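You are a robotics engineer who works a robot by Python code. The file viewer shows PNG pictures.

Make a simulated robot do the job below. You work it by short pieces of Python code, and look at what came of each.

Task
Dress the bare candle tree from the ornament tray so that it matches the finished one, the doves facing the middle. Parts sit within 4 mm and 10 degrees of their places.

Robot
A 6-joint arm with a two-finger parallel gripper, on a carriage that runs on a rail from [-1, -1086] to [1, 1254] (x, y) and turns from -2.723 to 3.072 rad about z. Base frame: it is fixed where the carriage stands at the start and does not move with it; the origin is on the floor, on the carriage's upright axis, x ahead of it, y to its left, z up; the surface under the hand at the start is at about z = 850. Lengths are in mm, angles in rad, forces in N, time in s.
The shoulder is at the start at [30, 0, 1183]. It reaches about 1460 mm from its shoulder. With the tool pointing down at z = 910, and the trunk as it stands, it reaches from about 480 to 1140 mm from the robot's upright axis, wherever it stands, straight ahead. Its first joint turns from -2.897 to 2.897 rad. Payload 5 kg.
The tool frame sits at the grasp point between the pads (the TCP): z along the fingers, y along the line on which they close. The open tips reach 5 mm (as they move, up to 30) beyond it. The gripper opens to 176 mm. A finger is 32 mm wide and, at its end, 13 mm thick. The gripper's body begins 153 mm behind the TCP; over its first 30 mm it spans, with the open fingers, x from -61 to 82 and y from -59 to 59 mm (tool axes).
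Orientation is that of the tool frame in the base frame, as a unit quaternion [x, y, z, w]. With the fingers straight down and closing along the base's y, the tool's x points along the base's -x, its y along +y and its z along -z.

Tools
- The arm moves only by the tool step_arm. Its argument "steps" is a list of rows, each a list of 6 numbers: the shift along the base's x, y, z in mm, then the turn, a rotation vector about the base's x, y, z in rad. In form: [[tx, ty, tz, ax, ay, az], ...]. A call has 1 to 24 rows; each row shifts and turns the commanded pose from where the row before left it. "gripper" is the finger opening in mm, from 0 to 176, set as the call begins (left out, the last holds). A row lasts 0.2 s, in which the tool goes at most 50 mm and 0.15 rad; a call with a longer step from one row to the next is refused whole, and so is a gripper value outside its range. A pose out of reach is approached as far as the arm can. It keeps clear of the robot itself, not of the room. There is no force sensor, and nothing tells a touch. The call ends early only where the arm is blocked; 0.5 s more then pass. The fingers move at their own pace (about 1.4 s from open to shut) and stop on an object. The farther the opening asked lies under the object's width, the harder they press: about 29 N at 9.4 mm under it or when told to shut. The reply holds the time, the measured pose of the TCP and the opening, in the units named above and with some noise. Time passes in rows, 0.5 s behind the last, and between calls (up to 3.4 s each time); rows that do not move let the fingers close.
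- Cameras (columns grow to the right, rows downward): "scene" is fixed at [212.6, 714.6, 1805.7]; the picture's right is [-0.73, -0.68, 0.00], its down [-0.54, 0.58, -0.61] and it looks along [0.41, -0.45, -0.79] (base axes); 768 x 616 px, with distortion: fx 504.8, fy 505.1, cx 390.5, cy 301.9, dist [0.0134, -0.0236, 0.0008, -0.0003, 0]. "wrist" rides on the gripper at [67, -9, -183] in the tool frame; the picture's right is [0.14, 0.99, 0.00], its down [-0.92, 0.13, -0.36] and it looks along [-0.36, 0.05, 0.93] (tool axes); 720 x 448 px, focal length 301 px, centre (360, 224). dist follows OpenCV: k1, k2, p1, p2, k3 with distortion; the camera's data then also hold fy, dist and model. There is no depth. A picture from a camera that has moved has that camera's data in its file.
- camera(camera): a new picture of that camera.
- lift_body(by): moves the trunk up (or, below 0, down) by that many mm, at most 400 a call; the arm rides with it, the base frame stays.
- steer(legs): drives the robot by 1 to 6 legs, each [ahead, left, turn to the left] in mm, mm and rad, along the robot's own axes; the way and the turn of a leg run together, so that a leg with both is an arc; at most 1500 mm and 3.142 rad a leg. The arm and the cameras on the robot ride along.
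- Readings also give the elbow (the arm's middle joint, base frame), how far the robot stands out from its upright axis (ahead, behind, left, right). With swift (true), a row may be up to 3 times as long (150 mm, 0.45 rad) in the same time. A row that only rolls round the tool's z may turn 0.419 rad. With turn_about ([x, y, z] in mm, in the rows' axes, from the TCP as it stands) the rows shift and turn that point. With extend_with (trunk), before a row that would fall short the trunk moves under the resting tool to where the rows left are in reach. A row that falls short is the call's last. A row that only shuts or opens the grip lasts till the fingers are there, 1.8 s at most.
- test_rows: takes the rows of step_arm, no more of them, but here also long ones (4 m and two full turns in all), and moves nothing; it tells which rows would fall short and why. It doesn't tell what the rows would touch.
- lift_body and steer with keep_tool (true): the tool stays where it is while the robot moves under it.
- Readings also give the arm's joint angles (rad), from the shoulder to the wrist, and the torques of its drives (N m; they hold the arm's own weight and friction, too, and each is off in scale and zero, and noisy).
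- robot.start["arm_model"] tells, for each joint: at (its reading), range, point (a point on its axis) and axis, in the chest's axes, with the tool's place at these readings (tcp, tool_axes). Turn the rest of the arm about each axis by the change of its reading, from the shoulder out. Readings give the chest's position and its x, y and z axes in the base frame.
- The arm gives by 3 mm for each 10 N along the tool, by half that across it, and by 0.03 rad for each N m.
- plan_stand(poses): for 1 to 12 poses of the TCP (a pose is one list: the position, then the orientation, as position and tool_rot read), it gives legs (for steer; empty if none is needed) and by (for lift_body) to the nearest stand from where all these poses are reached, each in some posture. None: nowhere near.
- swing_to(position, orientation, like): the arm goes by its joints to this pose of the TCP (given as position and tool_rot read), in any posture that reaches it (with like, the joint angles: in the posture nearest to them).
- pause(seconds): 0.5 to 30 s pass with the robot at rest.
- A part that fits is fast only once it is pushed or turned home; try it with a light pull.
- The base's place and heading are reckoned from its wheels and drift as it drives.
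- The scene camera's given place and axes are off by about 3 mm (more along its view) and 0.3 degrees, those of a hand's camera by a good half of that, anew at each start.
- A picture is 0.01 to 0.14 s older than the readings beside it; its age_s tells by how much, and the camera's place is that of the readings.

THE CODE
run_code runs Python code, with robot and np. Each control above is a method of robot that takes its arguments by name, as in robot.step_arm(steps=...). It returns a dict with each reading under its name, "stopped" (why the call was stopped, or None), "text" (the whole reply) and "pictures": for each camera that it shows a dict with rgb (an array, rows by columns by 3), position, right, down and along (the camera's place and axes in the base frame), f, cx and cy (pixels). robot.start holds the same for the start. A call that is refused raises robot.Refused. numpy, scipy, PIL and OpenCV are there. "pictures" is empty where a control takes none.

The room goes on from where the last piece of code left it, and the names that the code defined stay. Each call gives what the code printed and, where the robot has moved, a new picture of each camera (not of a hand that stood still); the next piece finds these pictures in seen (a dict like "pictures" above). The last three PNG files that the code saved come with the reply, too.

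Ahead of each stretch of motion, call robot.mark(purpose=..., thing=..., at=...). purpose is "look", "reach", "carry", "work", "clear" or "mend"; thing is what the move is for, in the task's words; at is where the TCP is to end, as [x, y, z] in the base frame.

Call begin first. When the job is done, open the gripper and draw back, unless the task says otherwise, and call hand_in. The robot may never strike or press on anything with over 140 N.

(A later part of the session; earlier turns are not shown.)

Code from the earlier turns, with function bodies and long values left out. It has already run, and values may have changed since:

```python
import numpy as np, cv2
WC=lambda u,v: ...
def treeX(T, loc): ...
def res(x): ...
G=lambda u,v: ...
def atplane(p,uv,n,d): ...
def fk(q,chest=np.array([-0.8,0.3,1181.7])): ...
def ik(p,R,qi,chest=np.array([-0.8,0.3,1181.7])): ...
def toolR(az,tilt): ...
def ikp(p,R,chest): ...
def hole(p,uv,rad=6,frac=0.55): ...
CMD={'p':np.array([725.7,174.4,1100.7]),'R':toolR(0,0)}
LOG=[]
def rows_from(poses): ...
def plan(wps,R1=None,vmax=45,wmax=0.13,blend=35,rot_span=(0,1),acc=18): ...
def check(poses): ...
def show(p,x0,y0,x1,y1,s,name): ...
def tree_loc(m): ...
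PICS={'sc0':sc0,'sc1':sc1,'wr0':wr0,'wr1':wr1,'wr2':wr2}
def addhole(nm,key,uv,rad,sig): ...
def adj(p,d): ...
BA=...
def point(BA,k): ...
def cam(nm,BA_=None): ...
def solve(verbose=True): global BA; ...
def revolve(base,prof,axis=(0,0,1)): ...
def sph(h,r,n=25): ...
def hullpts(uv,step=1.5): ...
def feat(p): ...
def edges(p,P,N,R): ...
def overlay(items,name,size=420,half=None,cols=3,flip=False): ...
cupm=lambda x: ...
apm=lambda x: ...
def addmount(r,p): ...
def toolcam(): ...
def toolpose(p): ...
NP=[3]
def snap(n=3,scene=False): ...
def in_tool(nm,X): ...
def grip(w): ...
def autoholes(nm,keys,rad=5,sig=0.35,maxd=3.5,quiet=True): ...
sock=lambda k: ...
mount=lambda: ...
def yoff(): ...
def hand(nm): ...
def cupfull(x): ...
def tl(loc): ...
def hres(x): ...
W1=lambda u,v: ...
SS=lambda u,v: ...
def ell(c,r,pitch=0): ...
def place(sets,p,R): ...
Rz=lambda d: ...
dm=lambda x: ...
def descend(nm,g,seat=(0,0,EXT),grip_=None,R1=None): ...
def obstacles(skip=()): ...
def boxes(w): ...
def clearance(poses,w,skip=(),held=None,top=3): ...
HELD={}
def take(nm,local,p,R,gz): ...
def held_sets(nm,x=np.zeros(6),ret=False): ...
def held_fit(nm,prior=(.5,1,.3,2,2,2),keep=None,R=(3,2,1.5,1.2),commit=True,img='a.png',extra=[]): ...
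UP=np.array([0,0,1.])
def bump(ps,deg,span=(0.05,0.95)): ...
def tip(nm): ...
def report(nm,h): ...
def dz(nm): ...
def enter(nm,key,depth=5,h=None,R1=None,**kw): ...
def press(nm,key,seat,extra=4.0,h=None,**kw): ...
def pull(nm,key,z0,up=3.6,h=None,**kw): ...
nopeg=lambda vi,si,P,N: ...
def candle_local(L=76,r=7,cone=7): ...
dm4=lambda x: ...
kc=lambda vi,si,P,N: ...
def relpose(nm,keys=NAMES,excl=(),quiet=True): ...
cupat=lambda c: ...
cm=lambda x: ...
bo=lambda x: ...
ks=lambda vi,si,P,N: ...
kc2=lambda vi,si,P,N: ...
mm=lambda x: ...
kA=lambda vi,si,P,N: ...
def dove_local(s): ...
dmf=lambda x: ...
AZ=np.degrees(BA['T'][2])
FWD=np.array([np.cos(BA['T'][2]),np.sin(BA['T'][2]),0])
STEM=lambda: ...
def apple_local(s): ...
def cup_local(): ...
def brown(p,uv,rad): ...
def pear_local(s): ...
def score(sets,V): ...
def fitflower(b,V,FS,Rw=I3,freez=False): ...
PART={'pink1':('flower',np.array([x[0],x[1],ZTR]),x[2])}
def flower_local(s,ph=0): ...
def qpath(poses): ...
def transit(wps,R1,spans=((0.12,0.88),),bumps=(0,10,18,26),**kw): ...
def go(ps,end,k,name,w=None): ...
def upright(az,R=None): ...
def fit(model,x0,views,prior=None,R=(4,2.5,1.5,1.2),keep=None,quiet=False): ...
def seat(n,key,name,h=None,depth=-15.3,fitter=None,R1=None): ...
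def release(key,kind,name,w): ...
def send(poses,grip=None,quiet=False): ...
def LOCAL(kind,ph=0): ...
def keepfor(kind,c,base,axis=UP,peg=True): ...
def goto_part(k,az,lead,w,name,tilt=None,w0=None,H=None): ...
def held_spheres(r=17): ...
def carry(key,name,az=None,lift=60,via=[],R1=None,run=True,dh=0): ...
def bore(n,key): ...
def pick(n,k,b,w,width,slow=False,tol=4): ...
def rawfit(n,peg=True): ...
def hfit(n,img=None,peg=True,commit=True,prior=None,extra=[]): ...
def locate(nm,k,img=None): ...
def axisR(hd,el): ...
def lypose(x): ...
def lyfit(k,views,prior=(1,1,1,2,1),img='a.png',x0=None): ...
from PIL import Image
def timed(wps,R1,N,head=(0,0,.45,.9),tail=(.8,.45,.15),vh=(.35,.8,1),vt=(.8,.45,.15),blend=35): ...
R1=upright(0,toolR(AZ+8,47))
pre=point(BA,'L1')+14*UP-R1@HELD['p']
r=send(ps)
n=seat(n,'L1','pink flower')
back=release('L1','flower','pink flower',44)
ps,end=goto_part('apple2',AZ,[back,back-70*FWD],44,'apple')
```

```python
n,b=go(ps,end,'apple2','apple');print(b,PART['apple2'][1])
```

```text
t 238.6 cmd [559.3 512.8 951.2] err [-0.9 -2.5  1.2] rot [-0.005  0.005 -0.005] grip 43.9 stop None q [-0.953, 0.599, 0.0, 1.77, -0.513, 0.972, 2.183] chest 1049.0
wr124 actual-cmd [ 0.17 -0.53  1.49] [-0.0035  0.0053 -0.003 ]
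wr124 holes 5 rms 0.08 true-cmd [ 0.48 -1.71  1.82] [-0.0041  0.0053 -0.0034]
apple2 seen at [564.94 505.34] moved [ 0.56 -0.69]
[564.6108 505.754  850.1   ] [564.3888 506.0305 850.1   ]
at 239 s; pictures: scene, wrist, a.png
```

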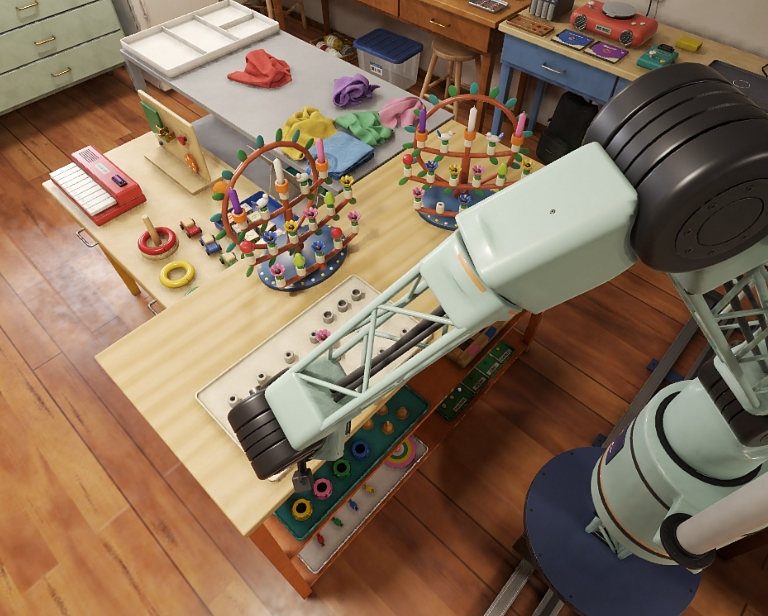

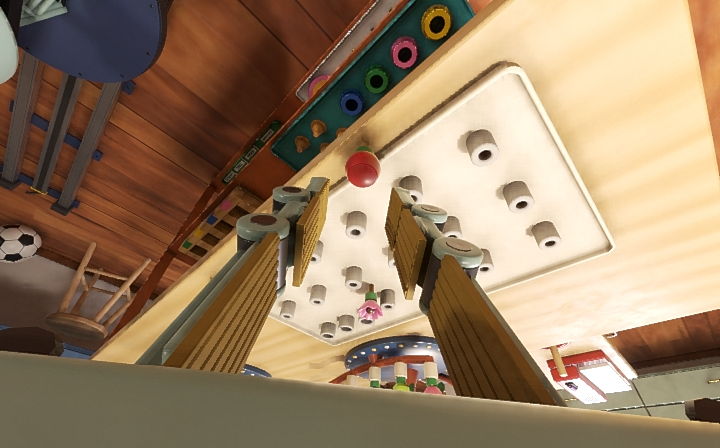

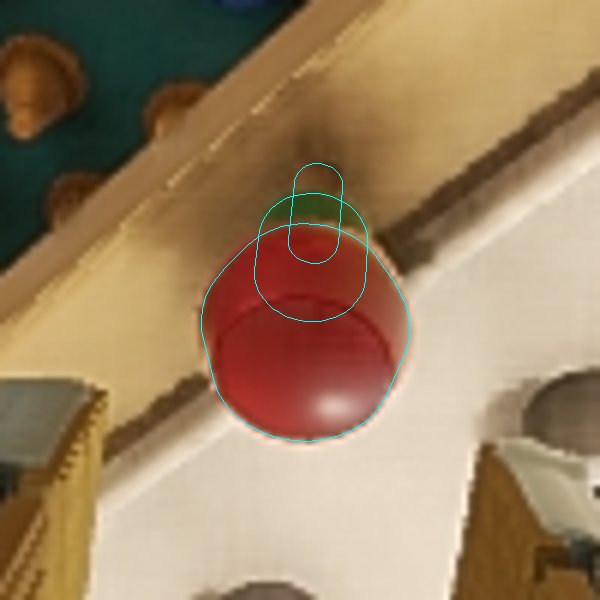

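```python
n=pick(n,'apple2',b,44,28,slow=True)
ps=carry('L4','apple',lift=70,run=False);print(np.array([p for p,_ in ps]).round(0));print(robot.test_rows(steps=rows_from(ps))['text'][:300])
```

```text
wr125 actual-cmd [ 1.47 -0.57  1.92] [ 0.0002  0.0076 -0.0033]
wr125 holes 6 rms 0.07 true-cmd [ 1.55 -2.04  1.77] [-0.0003  0.0078 -0.0037]
apple2 seen at [565.04 505.5 ] moved [ 0.65 -0.53]
off [ 0.75 -0.47 -0.44]
grip 28.6 t 240.8 None
wr126 actual-cmd [ 1.42 -0.5   2.23] [ 0.0012  0.0074 -0.003 ]
wr126 holes 5 rms 0.1 true-cmd [ 1.44 -1.97  2.13] [ 0.0008  0.0077 -0.0034]
bias [-0.4   0.2  -0.02  0.04  0.6  -0.  ]
in-hand since grip: shift [ 0.31  0.39 -0.01] turn deg [ 0.6 -0.4  0. ]
rows 19 bump 0 (0.12, 0.6) max dq 0.09 min q5 0.42 end [ 0.14  0.37  0.    2.13 -0.74  0.42  1.41]
clear [('bareL4', (np.float64(8.0), 19)), ('bareM4part', (np.float64(17.3), 19)), ('bareM5', (np.float64(18.5), 19)), ('bareM4', (np.float64(18.9), 19))] lowest z 874.0
clear [('bareL3part', (np.float64(7.4), 1)), ('bareL4', (np.float64(14.1), 1)), ('bareL5', (np.float64(15.8), 1))] lowest z 922.3
[[ 559.  514.  915.]
 [ 559.  514.  944.]
 [ 563.  486.  976.]
 [ 571.  439.  979.]
 [ 578.  392.  982.]
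 [ 585.  345.  985.]
 [ 592.  298.  988.]
 [ 599.  251.  990.]
 [ 607.  204.  993.]
 [ 614.  156.  996.]
 [ 621.  109.  999.]
 [ 628.   62. 1002.]
 [ 635.   15. 1005.]
 [ 642.  -32. 1007.]
 [ 650.  -79. 1010.]
 [ 660. -126. 1010.]
 [ 683. -162.  998.]
 [ 699. -181.  988.]
 [ 704. -188.  985.]]
every row is in reach
at 241 s; pictures: scene, wrist, b.png
```

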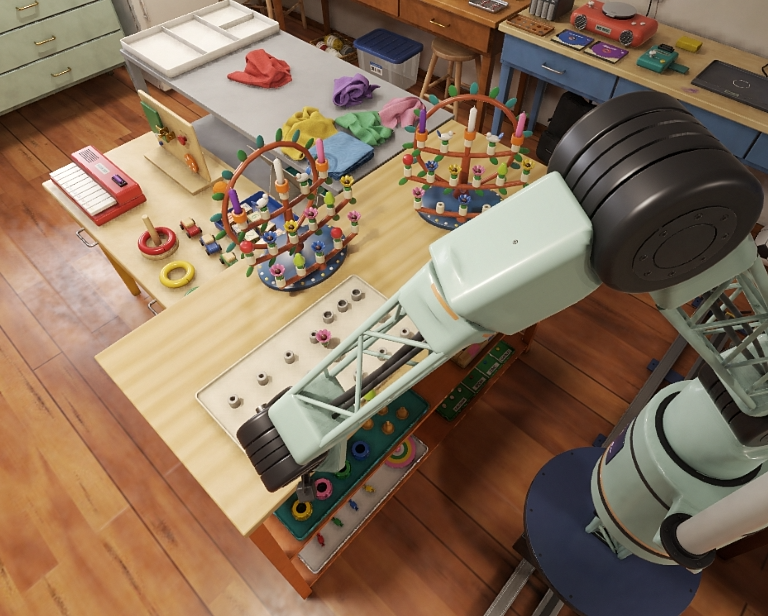

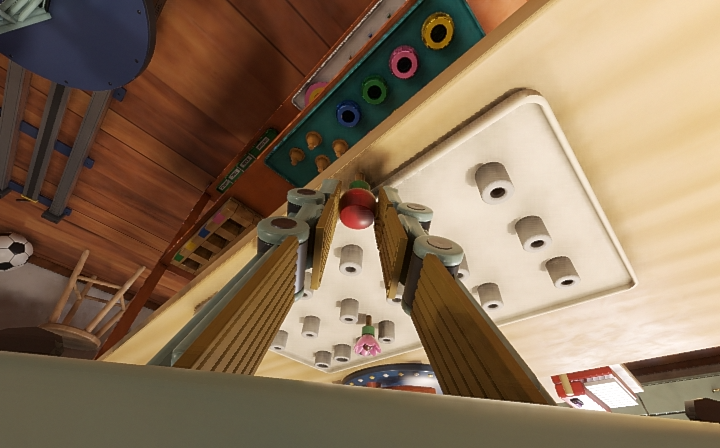

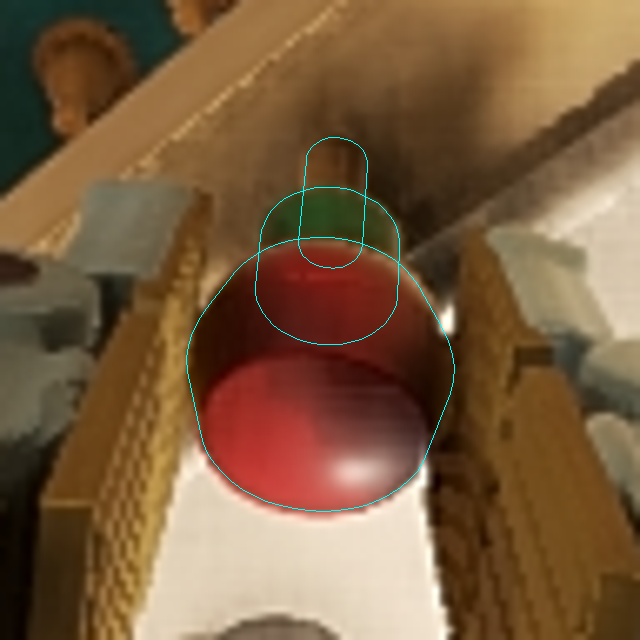

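```python
n=carry('L4','apple',lift=70,via=[np.array([655.,20,1003])])
```

```text
rows 19 bump 0 (0.12, 0.6) max dq 0.09 min q5 0.42 end [ 0.14  0.37  0.    2.13 -0.74  0.42  1.41]
clear [('bareL4', (np.float64(8.0), 19)), ('bareM4part', (np.float64(17.3), 19)), ('bareM5', (np.float64(18.5), 19)), ('bareM4', (np.float64(18.9), 19))] lowest z 874.0
clear [('bareL3part', (np.float64(7.4), 1)), ('bareL4', (np.float64(14.1), 1)), ('bareL5', (np.float64(15.8), 1))] lowest z 922.3
t 245.0 cmd [ 704.3 -187.9  985.4] err [ 1.3 -2.8  3.3] rot [0.002 0.005 0.001] grip 28.6 stop None q [0.145, 0.367, 0.0, 2.122, -0.719, 0.433, 1.374] chest 1049.0
wr127 actual-cmd [ 2.08 -2.34  1.89] [0.0007 0.0064 0.0036]
wr127 holes 3 rms 0.12 true-cmd [ 1.8  -2.82  2.7 ] [0.0004 0.0063 0.0034]
in-hand since grip: shift [-0.13  0.14  0.06] turn deg [0.4 1.9 0. ]
tip-hole [ 0.69 -2.   15.83] tilt 2.5 axis [ 0.029 -0.034] heading 0.2
at 245 s; pictures: scene, wrist, c.png
```

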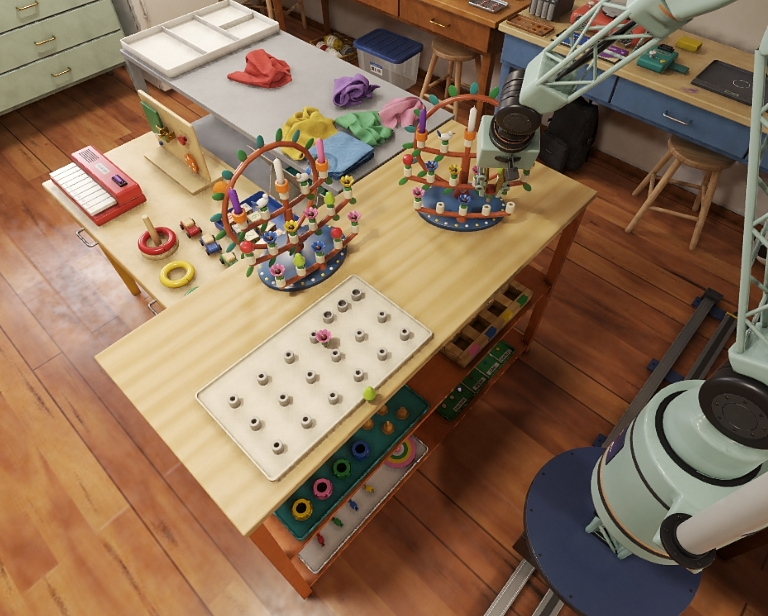

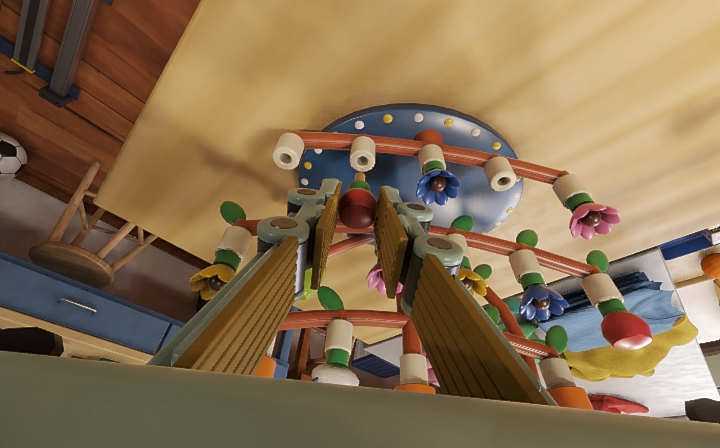

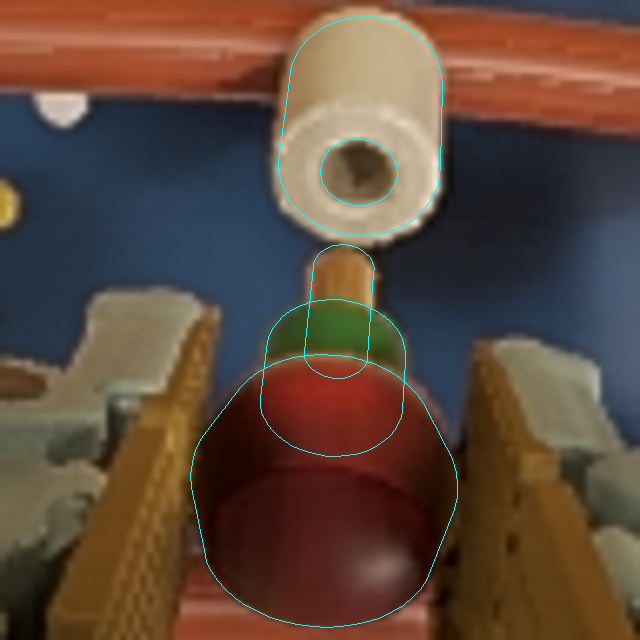

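```python
n=seat(n,'L4','apple')
```

```text
wr128 actual-cmd [ 1.33 -2.57  1.41] [-0.0024  0.0067  0.0016]
wr128 holes 1 rms 0.08 true-cmd [ 1.78 -2.09  1.72] [-0.0023  0.0064  0.0018]
in-hand since grip: shift [ 0.53  0.26 -0.02] turn deg [ 0.9 -2.5  0. ]
tip-hole [-0.03  0.57 -6.47] tilt 2.4 axis [ 0.029 -0.031] heading 0.2
Traceback (most recent call last):
  File "code105", line 1, in <module>
    n=seat(n,'L4','apple')
  File "code55", line 10, in seat
    assert e[2]<-2.8 and np.hypot(*e[:2])<2.2 and np.abs(x[3:]).max()<2.2,'entry'
           ^^^^^^^^^^^^^^^^^^^^^^^^^^^^^^^^^^^^^^^^^^^^^^^^^^^^^^^^^^^^^^
AssertionError: entry
at 246 s; pictures: scene, wrist, a.png
```

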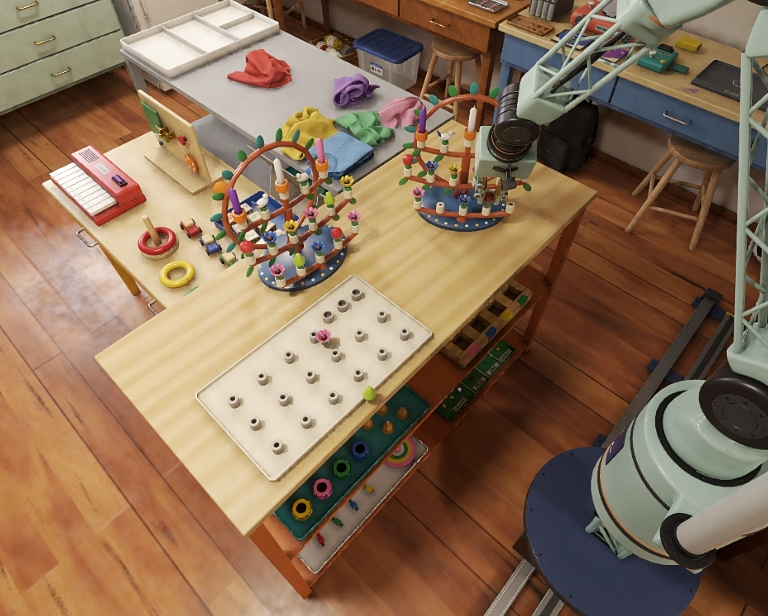

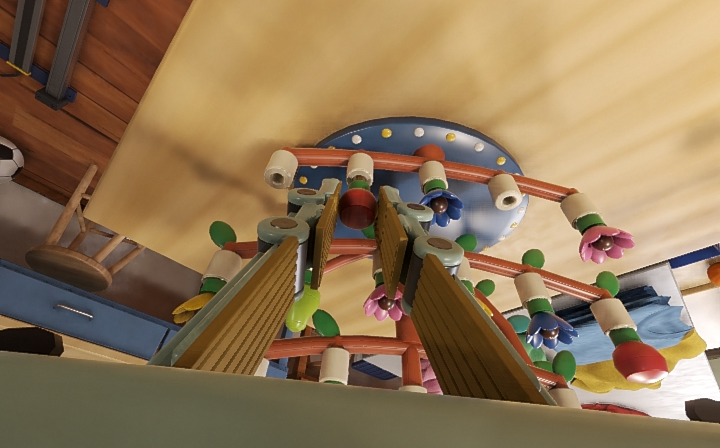

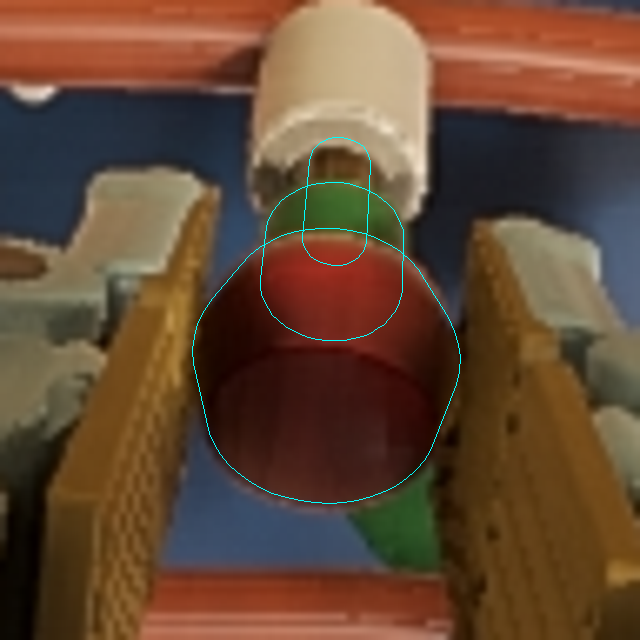

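```python
import cv2
ims=[cv2.resize(PICS[a]['rgb'][155:240,320:400].astype(np.uint8),None,fx=7,fy=7,interpolation=cv2.INTER_CUBIC) for a in ('wr126','wr127','wr128')]
W=np.hstack(ims)
for y in range(0,W.shape[0],70): W[y,::4]=(0,255,255)
Image.fromarray(W).save('w.png')
```

```text
at 246 s; pictures: w.png
```

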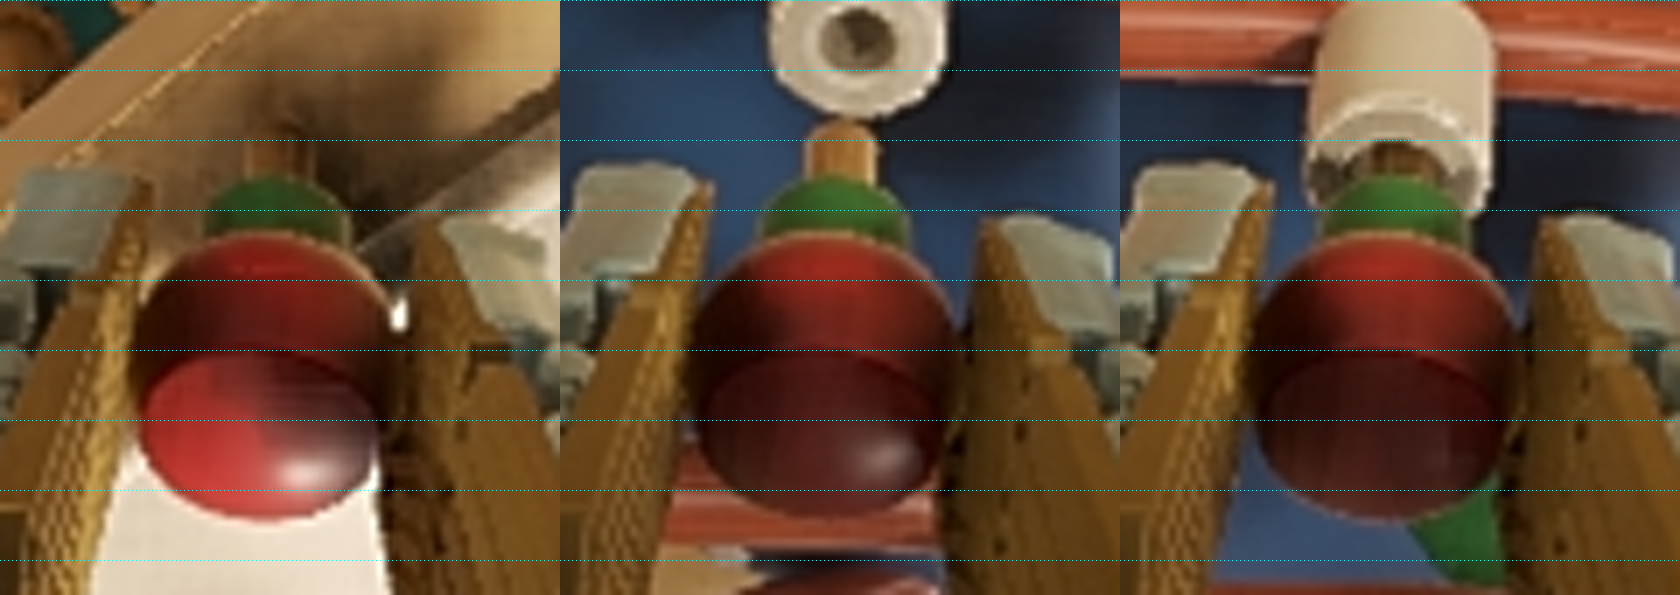

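```python
h=point(BA,'L4');e=report(n,h);z0=dz(n);depth=-15.3
robot.mark(purpose="work",thing='apple',at=list((CMD['p']-(e[2]-depth)*UP).round(0)))
D=e[2]-depth;p0=CMD['p'].copy();c=-e[:2]*0.3
send([(p0+[c[0],c[1],-z],CMD['R']) for z in (D*0.55,D,D+2.8)],quiet=True)
n=snap();relpose(n,excl=['L4']);hfit(n,'b.png',peg=False,commit=False);e=report(n,h);print('give',round(dz(n)-z0,2))
```

```text
tip-hole [ 0.69 -2.   15.83] tilt 2.5 axis [ 0.029 -0.034] heading 0.2
wr129 actual-cmd [ 1.26 -3.6  13.71] [-0.0116 -0.0054  0.0009]
wr129 holes 2 rms 0.1 true-cmd [ 1.78 -2.38 14.07] [-0.0113 -0.0057  0.0013]
in-hand since grip: shift [ 0.24  0.53 -0.02] turn deg [ 2.3 -1.2  0. ]
tip-hole [  0.43   0.38 -27.97] tilt 1.6 axis [ 0.017 -0.022] heading 0.1
give 11.36
at 247 s; pictures: scene, wrist, b.png
```

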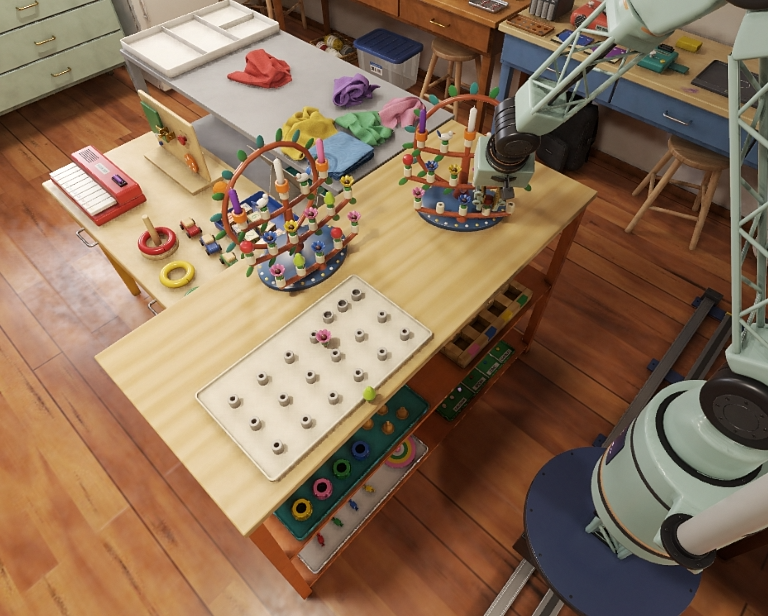

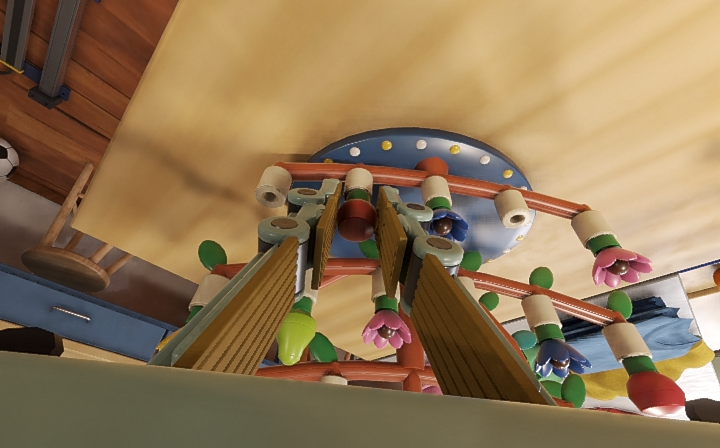

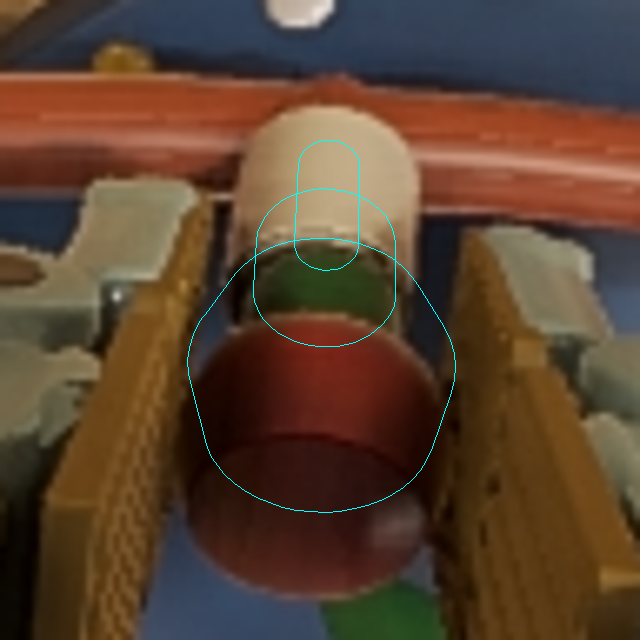

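```python
tp,tR=hand(n);c0=dict(CMD);CMD.update(p=tp,R=tR)
clearance([(tp+[0,0,.01],tR)],28.6,top=6);clearance([(tp+[0,0,.01],tR)],38,top=4)
CMD.update(c0)
print(BA['pp'][n].round(4),BA['pp']['wr127'].round(4))
print(LOG[-1][0]['grip_width'])
Image.fromarray(cv2.resize(PICS[n]['rgb'][130:300,240:520].astype(np.uint8),None,fx=5,fy=5,interpolation=cv2.INTER_CUBIC)).save('w.png')
print(in_tool(n,point(BA,'L3')+28*UP),in_tool(n,point(BA,'L4')))
```

```text
clear [('bareL4', (np.float64(2.3), 1)), ('bareL3part', (np.float64(3.6), 1)), ('bareL3', (np.float64(21.0), 1)), ('bareL5', (np.float64(21.3), 1)), ('bareM4', (np.float64(22.1), 1)), ('bareM5', (np.float64(25.7), 1))] lowest z 910.2
clear [('bareL3part', (np.float64(0.8), 1)), ('bareL4', (np.float64(6.7), 1)), ('bareL3', (np.float64(16.5), 1)), ('bareL5', (np.float64(17.2), 1))] lowest z 910.2
[ 1.1107 -0.0181 -0.6416  0.      0.0006  0.    ] [-0.5324  0.5902 -0.4573 -0.0003 -0.0002  0.0002]
28.3
[[-4.4316 59.0512  6.5473]] [[ 5.7862 -1.1071 28.2618]]
at 247 s; pictures: w.png
```

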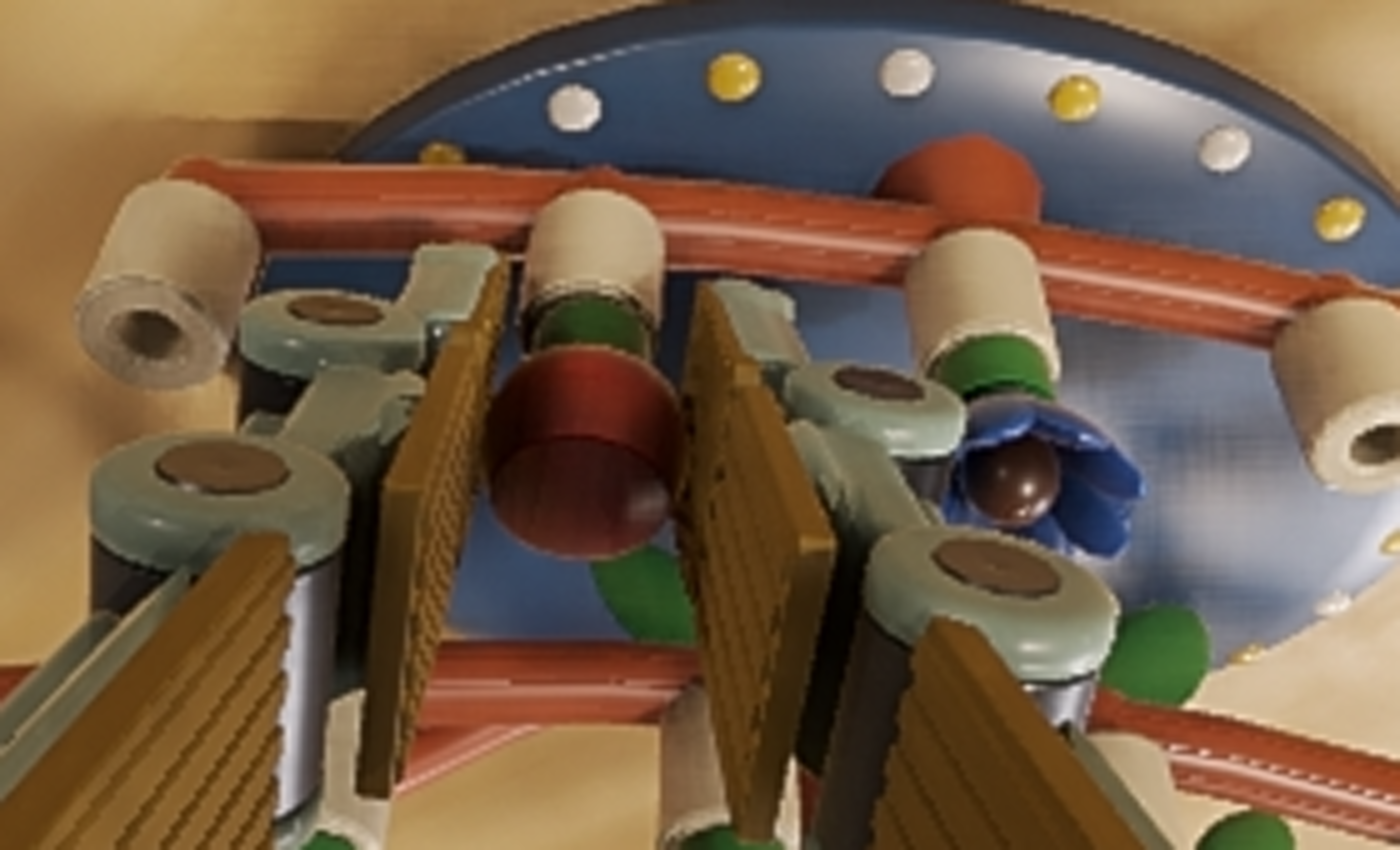

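```python
robot.mark(purpose="mend",thing='apple',at=list((CMD['p']+11*UP).round(0)))
p0=CMD['p'].copy()
send([(p0+[0,0,6],CMD['R']),(p0+[0,0,11],CMD['R'])],quiet=True)
n=snap();relpose(n,excl=['L4']);print(in_tool(n,point(BA,'L3')+28*UP),in_tool(n,point(BA,'L4')))
```

```text
wr130 actual-cmd [ 0.3  -2.31  5.63] [-0.0037  0.005  -0.0001]
wr130 holes 2 rms 0.21 true-cmd [ 1.57 -1.96  3.72] [-0.0033  0.005  -0.    ]
[[-4.6667 58.9736  7.0634]] [[ 5.2763 -1.1053 29.1226]]
at 248 s; pictures: scene, wrist
```

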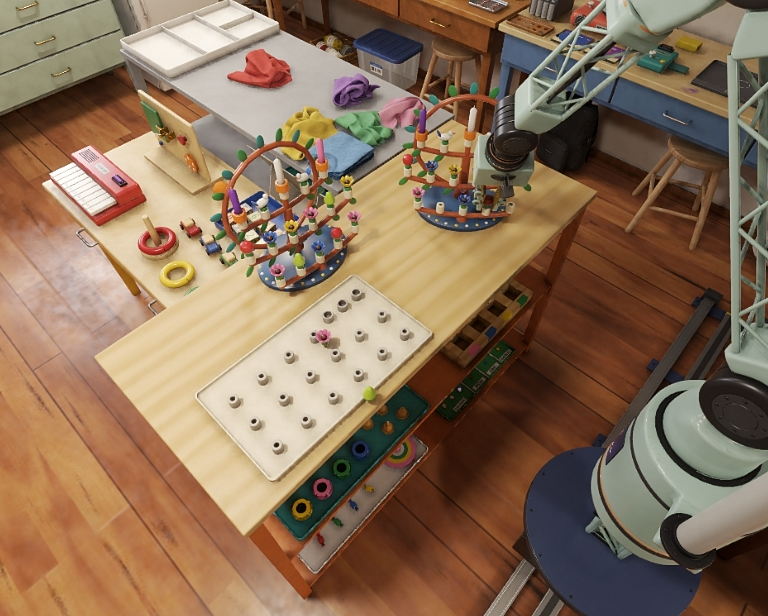

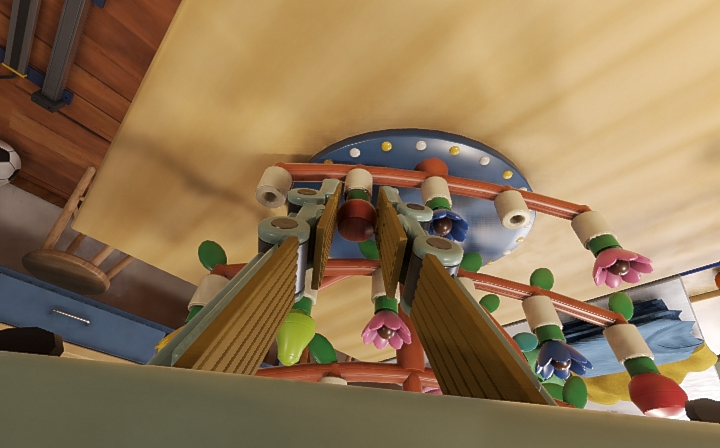

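```python
back=release('L4','apple','apple',36)
back=CMD['p']-60*CMD['R'][:,2]
ps,end=goto_part('pear2',AZ,[back,back-60*FWD,np.array([650.,20,1000])],42,'pear',w0=36,H=50)
print(np.array([p for p,_ in ps]).round(0),end);print(robot.test_rows(steps=rows_from(ps))['text'][:200])
n=snap();relpose(n);print(in_tool(n,point(BA,'L3')+28*UP),in_tool(n,point(BA,'L4')+20*UP))
```

```text
grip 35.6 t 248.6 None
rows 17 bump 0 (0.15, 0.88) max dq 0.1 min q5 0.38 end [-0.85  0.49  0.    1.98 -0.59  0.84  2.18]
clear [('bareL4part', (np.float64(-0.2), 1)), ('bareL3part', (np.float64(2.8), 1)), ('bareL4', (np.float64(6.3), 1)), ('bareL3', (np.float64(18.0), 1))] lowest z 910.1
clear [('traypeg', (np.float64(25.3), 1))] lowest z 872.3
[[ 701. -182.  950.]
 [ 693. -173.  974.]
 [ 671. -145.  996.]
 [ 652. -105.  996.]
 [ 650.  -60.  998.]
 [ 650.  -15.  999.]
 [ 647.   29. 1000.]
 [ 638.   73.  999.]
 [ 628.  116.  999.]
 [ 618.  160.  998.]
 [ 608.  204.  998.]
 [ 598.  247.  997.]
 [ 588.  291.  997.]
 [ 577.  334.  995.]
 [ 569.  371.  978.]
 [ 565.  390.  962.]
 [ 563.  396.  956.]] [563.2284 396.0226 906.2262]
every row is in reach
wr131 actual-cmd [ 2.78 -2.97  1.47] [ 0.0028  0.0117 -0.0009]
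wr131 holes 2 rms 0.08 true-cmd [ 3.48 -1.81  0.92] [ 0.0031  0.0117 -0.0004]
[[-4.877  57.393   3.9476]] [[-3.185  -2.7191  7.8657]]
at 249 s; pictures: scene, wrist
```

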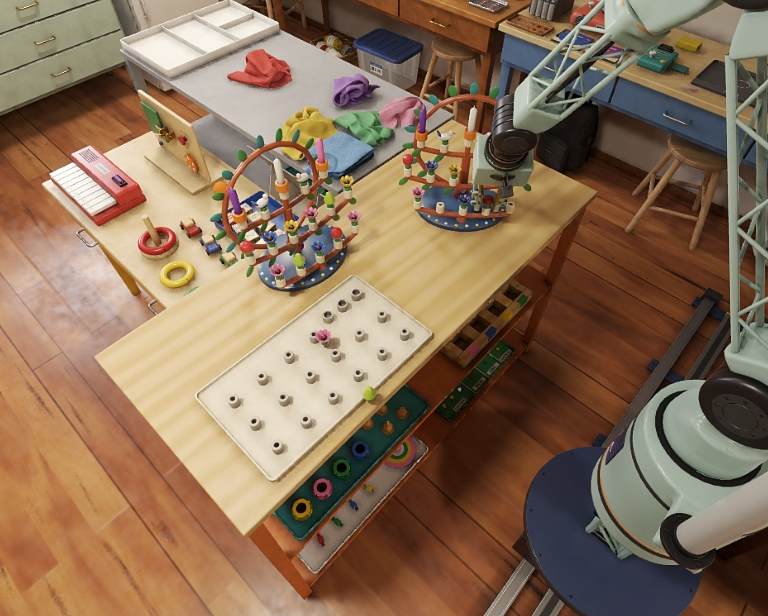

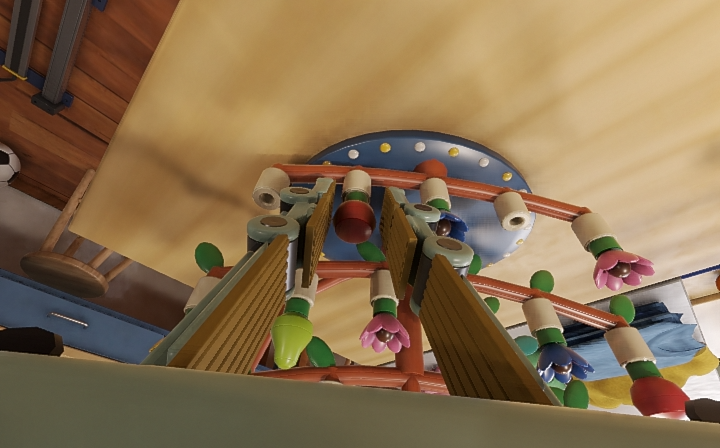

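```python
sy=-2.2*CMD['R'][:,1]
ps2=[(p+sy*(1 if i<3 else 0),R) for i,(p,R) in enumerate(ps)]
n,b=go(ps2,end,'pear2','pear');print(b,PART['pear2'][1])
```

```text
t 252.4 cmd [563.2 396.  956.2] err [ 2.2 -2.8  0.4] rot [-0.006  0.003 -0.005] grip 35.6 stop None q [-0.845, 0.492, 0.0, 1.979, -0.59, 0.846, 2.176] chest 1048.2
wr132 actual-cmd [ 0.48 -2.41  0.69] [-0.0042  0.006  -0.0043]
wr132 holes 10 rms 0.04 true-cmd [ 1.79 -3.28  1.43] [-0.0044  0.0053 -0.0047]
pear2 seen at [568.17 388.87] moved [-0.19 -0.43]
[568.0851 388.9713 850.1   ] [568.3537 389.2976 850.1   ]
at 252 s; pictures: scene, wrist, a.png
```

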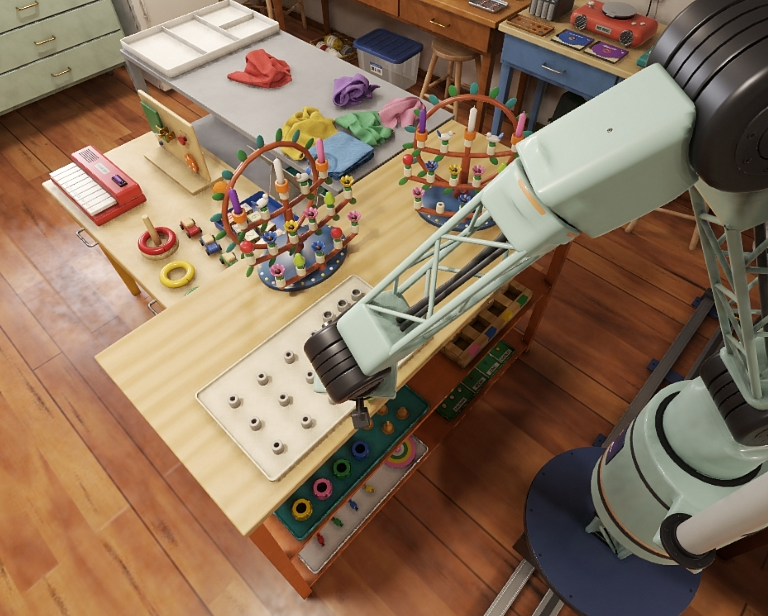

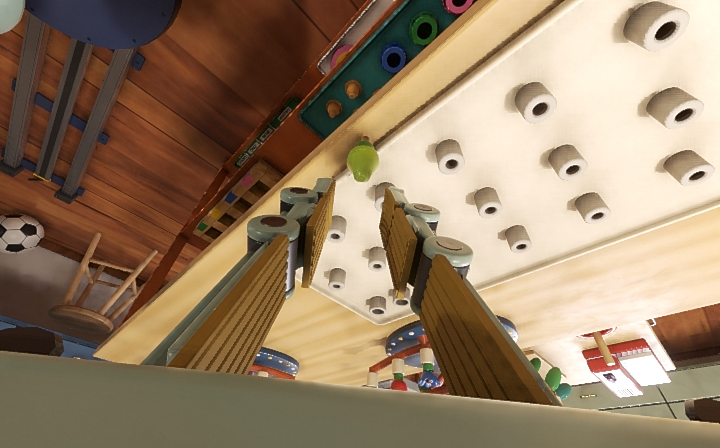

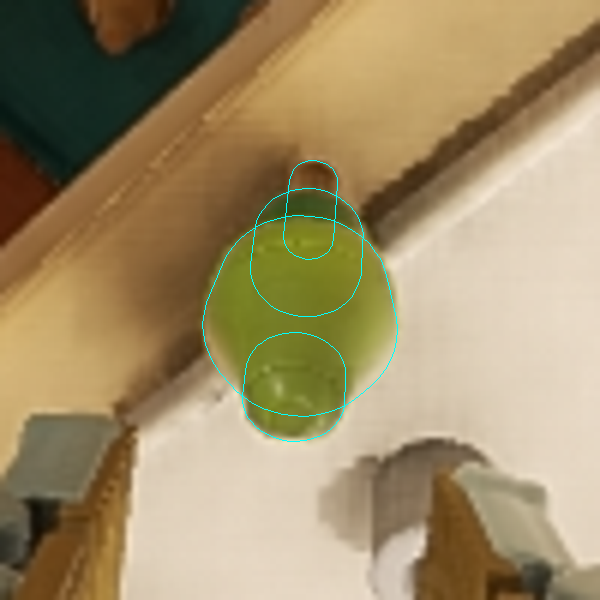

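```python
n=pick(n,'pear2',b,42,26,slow=True)
ps=carry('L2','pear',lift=70,run=False);print(np.array([p for p,_ in ps]).round(0));print(robot.test_rows(steps=rows_from(ps))['text'][:300])
```

```text
wr133 actual-cmd [ 2.07 -2.75  2.02] [-0.0005  0.0051  0.    ]
wr133 holes 9 rms 0.09 true-cmd [ 1.45 -3.35  2.54] [-0.0012  0.0055 -0.0002]
pear2 seen at [568.31 389.25] moved [-0.04 -0.05]
off [0.35 0.59 1.04]
grip 26.4 t 254.8 None
wr134 actual-cmd [ 2.07 -2.71  2.09] [-0.0002  0.0051  0.    ]
wr134 holes 8 rms 0.22 true-cmd [ 1.83 -3.15  2.45] [-0.0008  0.0052  0.0001]
bias [ 0.03  0.2  -0.   -0.3  -0.14  0.  ]
in-hand since grip: shift [ 0.04 -0.51  0.01] turn deg [-0.4 -0.5  0. ]
rows 16 bump 0 (0.12, 0.6) max dq 0.08 min q5 0.57 end [ 0.    0.47  0.    1.93 -0.65  0.57  1.42]
clear [('bareL2', (np.float64(8.0), 16)), ('bareL1part', (np.float64(17.0), 16)), ('bareM3part', (np.float64(18.0), 16)), ('bareM2', (np.float64(19.7), 16))] lowest z 874.3
clear [('bareL1part', (np.float64(-0.9), 1)), ('bareL3part', (np.float64(9.8), 1)), ('bareL2', (np.float64(14.4), 1))] lowest z 923.1
[[ 561.  399.  915.]
 [ 561.  399.  943.]
 [ 571.  375.  976.]
 [ 589.  333.  981.]
 [ 607.  290.  984.]
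 [ 625.  247.  988.]
 [ 643.  204.  992.]
 [ 661.  161.  996.]
 [ 679.  118.  999.]
 [ 697.   76. 1003.]
 [ 714.   33. 1007.]
 [ 732.  -10. 1011.]
 [ 752.  -52. 1011.]
 [ 777.  -86.  999.]
 [ 792. -105.  989.]
 [ 797. -111.  986.]]
every row is in reach
at 255 s; pictures: scene, wrist, b.png
```

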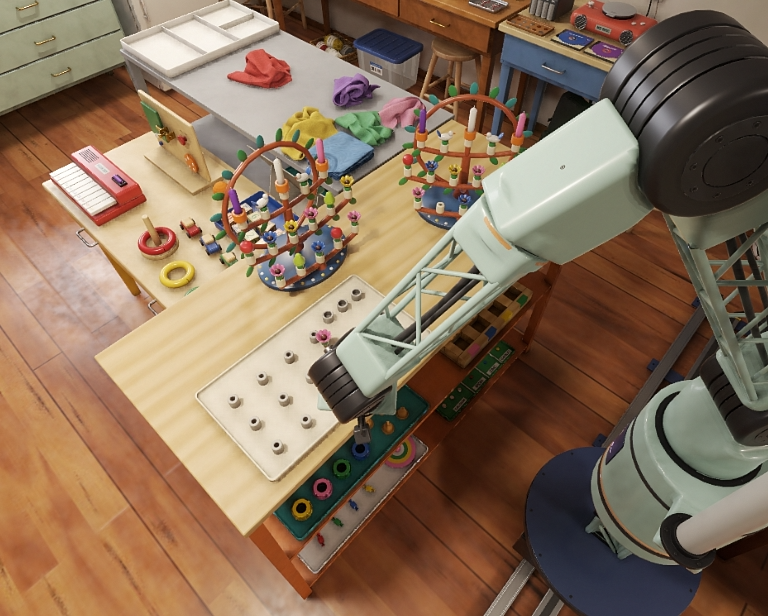

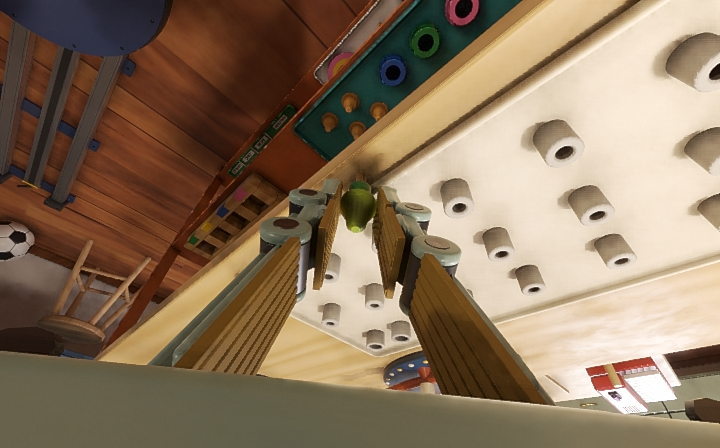

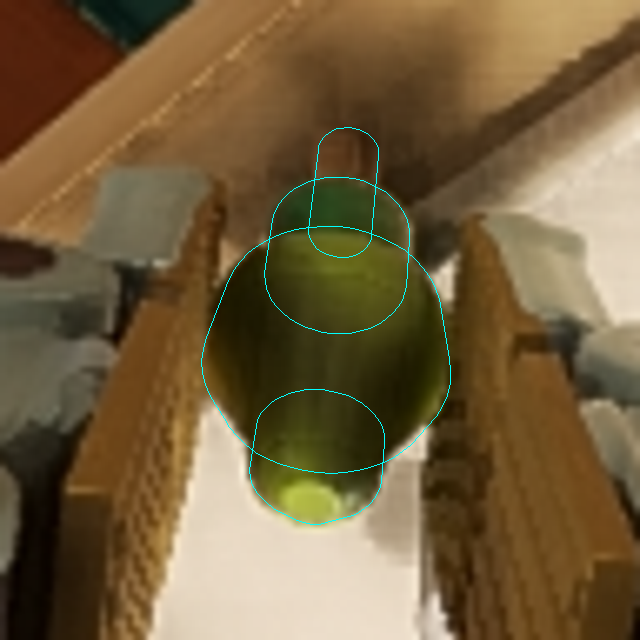

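```python
def flowerpts(key):
    c=point(BA,key);th=np.linspace(0,2*np.pi,48,endpoint=False)
    return np.vstack([c+np.stack([r*np.cos(th),r*np.sin(th),z+0*th],-1) for r,z in [(17,29.5),(16,25),(12,17),(8.5,8),(11,0)]])
def gap(P,p,R,w):
    Bx=boxes(w);L=(P-p)@R
    return np.linalg.norm(np.maximum(0,np.maximum(Bx[None,:,0]-L[:,None],L[:,None]-Bx[None,:,1])),axis=2).min()
print([point(BA,k).round(1) for k in('L1','L2','L3')])
for da in (-30,-20,-10,0,10,20,30):
    R1=upright(AZ+da);e_=point(BA,'L2')-16*UP-R1@HELD['p']
    print(da,[[round(gap(flowerpts(k),e_,R1,w),1) for k in('L1','L3','M2','M3')] for w in(26.4,34)], (((point(BA,'L1')+28*UP)-e_)@R1).round(1))
    c0=dict(CMD);CMD.update(p=e_+29*UP,R=R1);clearance([(e_,R1)],34,skip=['bareL1part','bareL2','bareL3part'],top=3);CMD.update(c0)
```

```text
[array([849.1, -80.4, 928.1]), array([ 802.3, -118.1,  916.1]), array([ 755.4, -155.8,  912.2])]
-30 [[np.float64(0.0), np.float64(12.2), np.float64(12.7), np.float64(40.0)], [np.float64(0.0), np.float64(8.8), np.float64(12.0), np.float64(41.0)]] [20.1 51.7 -8.3]
clear [('bareM2part', (np.float64(5.5), 1)), ('bareM2', (np.float64(10.8), 1)), ('bareL1', (np.float64(17.1), 1))] lowest z 923.2
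-20 [[np.float64(0.0), np.float64(13.8), np.float64(20.1), np.float64(37.7)], [np.float64(0.0), np.float64(10.0), np.float64(20.1), np.float64(38.0)]] [11.4 56.2 -4.4]
clear [('bareM2', (np.float64(11.8), 1)), ('bareM2part', (np.float64(13.7), 1)), ('bareL1', (np.float64(16.5), 1))] lowest z 923.2
-10 [[np.float64(1.7), np.float64(16.2), np.float64(27.3), np.float64(35.1)], [np.float64(0.2), np.float64(12.4), np.float64(27.3), np.float64(35.1)]] [ 2.2 58.9 -0.3]
clear [('bareM2', (np.float64(14.9), 1)), ('bareL1', (np.float64(17.4), 1)), ('bareM2part', (np.float64(20.3), 1))] lowest z 923.2
0 [[np.float64(5.9), np.float64(15.5), np.float64(33.2), np.float64(31.2)], [np.float64(4.5), np.float64(13.0), np.float64(33.2), np.float64(31.0)]] [-7.3 59.8  4. ]
clear [('bareL1', (np.float64(18.9), 1)), ('bareM3', (np.float64(19.5), 1)), ('bareM2', (np.float64(19.6), 1))] lowest z 923.2
10 [[np.float64(8.9), np.float64(12.1), np.float64(37.6), np.float64(26.2)], [np.float64(5.2), np.float64(9.2), np.float64(37.6), np.float64(25.8)]] [-16.8  58.9   8.4]
clear [('bareM3', (np.float64(14.9), 1)), ('bareM3part', (np.float64(17.4), 1)), ('bareL1', (np.float64(19.3), 1))] lowest z 923.2
20 [[np.float64(9.1), np.float64(8.2), np.float64(40.5), np.float64(20.4)], [np.float64(6.0), np.float64(5.7), np.float64(40.8), np.float64(20.1)]] [-26.   56.2  12.6]
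clear [('bareM3', (np.float64(12.0), 1)), ('bareM3part', (np.float64(12.8), 1)), ('bareL1', (np.float64(18.7), 1))] lowest z 923.2
30 [[np.float64(11.7), np.float64(6.5), np.float64(43.0), np.float64(13.5)], [np.float64(9.4), np.float64(5.1), np.float64(44.0), np.float64(12.6)]] [-34.7  51.7  16.5]
clear [('bareM3part', (np.float64(5.6), 1)), ('bareM3', (np.float64(11.5), 1)), ('bareL1', (np.float64(17.6), 1))] lowest z 923.2
at 255 s; pictures: none, as the robot has not moved
```

```python
n=carry('L2','pear',az=AZ+10,lift=70)
```

```text
rows 16 bump 0 (0.12, 0.6) max dq 0.09 min q5 0.47 end [ 0.03  0.45  0.    1.98 -0.64  0.47  1.23]
clear [('bareL2', (np.float64(8.0), 16)), ('bareM3part', (np.float64(14.8), 16)), ('bareL1part', (np.float64(16.7), 16)), ('bareM3', (np.float64(17.1), 16))] lowest z 874.3
clear [('bareL1part', (np.float64(2.3), 1)), ('bareL3part', (np.float64(6.6), 1)), ('bareM3', (np.float64(14.3), 1))] lowest z 923.1
t 258.6 cmd [ 796.2 -112.3  986.4] err [ 1.1 -1.5  4.2] rot [0.002 0.006 0.001] grip 26.4 stop None q [0.031, 0.445, 0.0, 1.963, -0.614, 0.487, 1.196] chest 1048.2
wr135 actual-cmd [ 0.96 -1.56  4.55] [ 0.0004  0.0109 -0.0011]
wr135 holes 2 rms 0.07 true-cmd [ 1.97 -1.2   4.41] [ 0.0006  0.0104 -0.0009]
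in-hand since grip: shift [-0.35 -0.72  0.01] turn deg [ 0.2 -0.7 -0. ]
tip-hole [ 1.39 -1.9  17.52] tilt 0.9 axis [0.013 0.008] heading 9.9
at 259 s; pictures: scene, wrist, c.png
```

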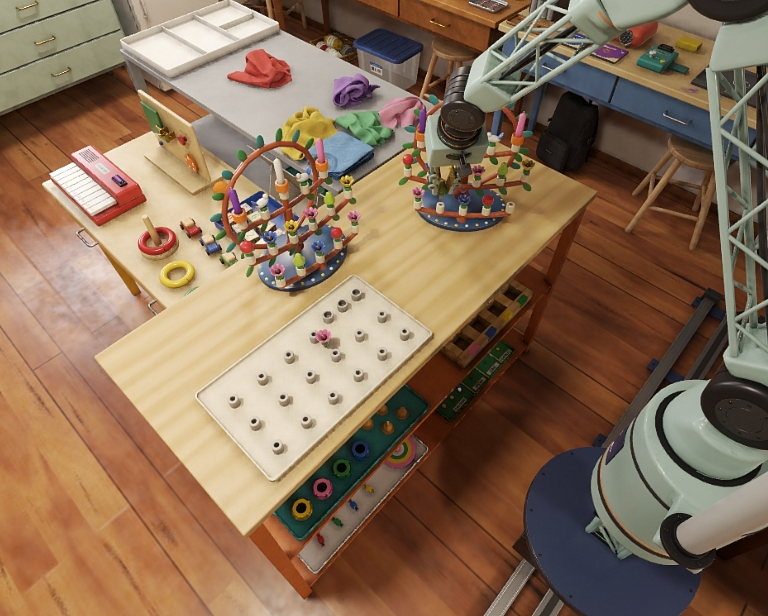

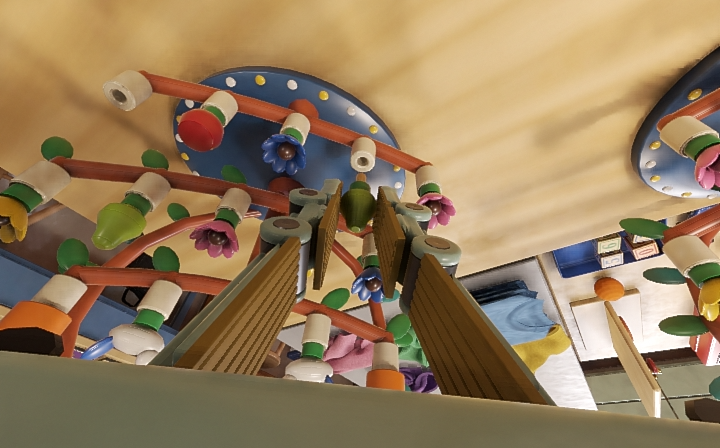

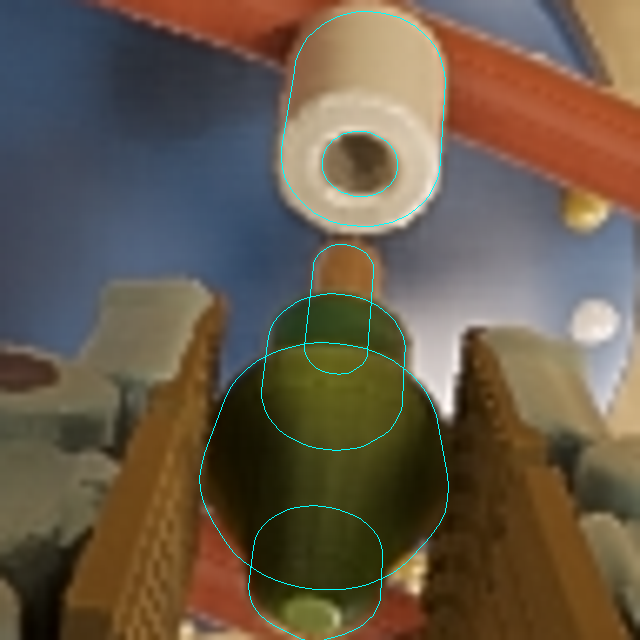

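```python
try: seat(n,'L2','pear')
except AssertionError as e: print('check stopped:',e)
n='wr%d'%(NP[0]-1);print(n)
```

```text
wr136 actual-cmd [ 2.41 -1.41  2.43] [-0.0016  0.0118  0.0001]
wr136 holes 1 rms 0.06 true-cmd [ 1.6  -1.42  2.51] [-0.0016  0.0121 -0.0003]
in-hand since grip: shift [ 0.02 -0.76  0.05] turn deg [-0.1 -1.9 -0. ]
tip-hole [-0.46 -0.34 -7.4 ] tilt 1.1 axis [0.015 0.011] heading 9.9
wr137 actual-cmd [ 0.81 -2.12  4.94] [-0.0052  0.0043 -0.0003]
wr137 holes 1 rms 0.03 true-cmd [ 1.15 -1.95  4.74] [-0.005   0.0042 -0.0001]
in-hand since grip: shift [-0.01 -0.64  0.03] turn deg [-0.4 -2.5 -0. ]
tip-hole [ -0.22  -0.91 -15.8 ] tilt 0.9 axis [0.007 0.014] heading 9.9
give 2.23
wr137
at 261 s; pictures: scene, wrist, a.png, b.png
```

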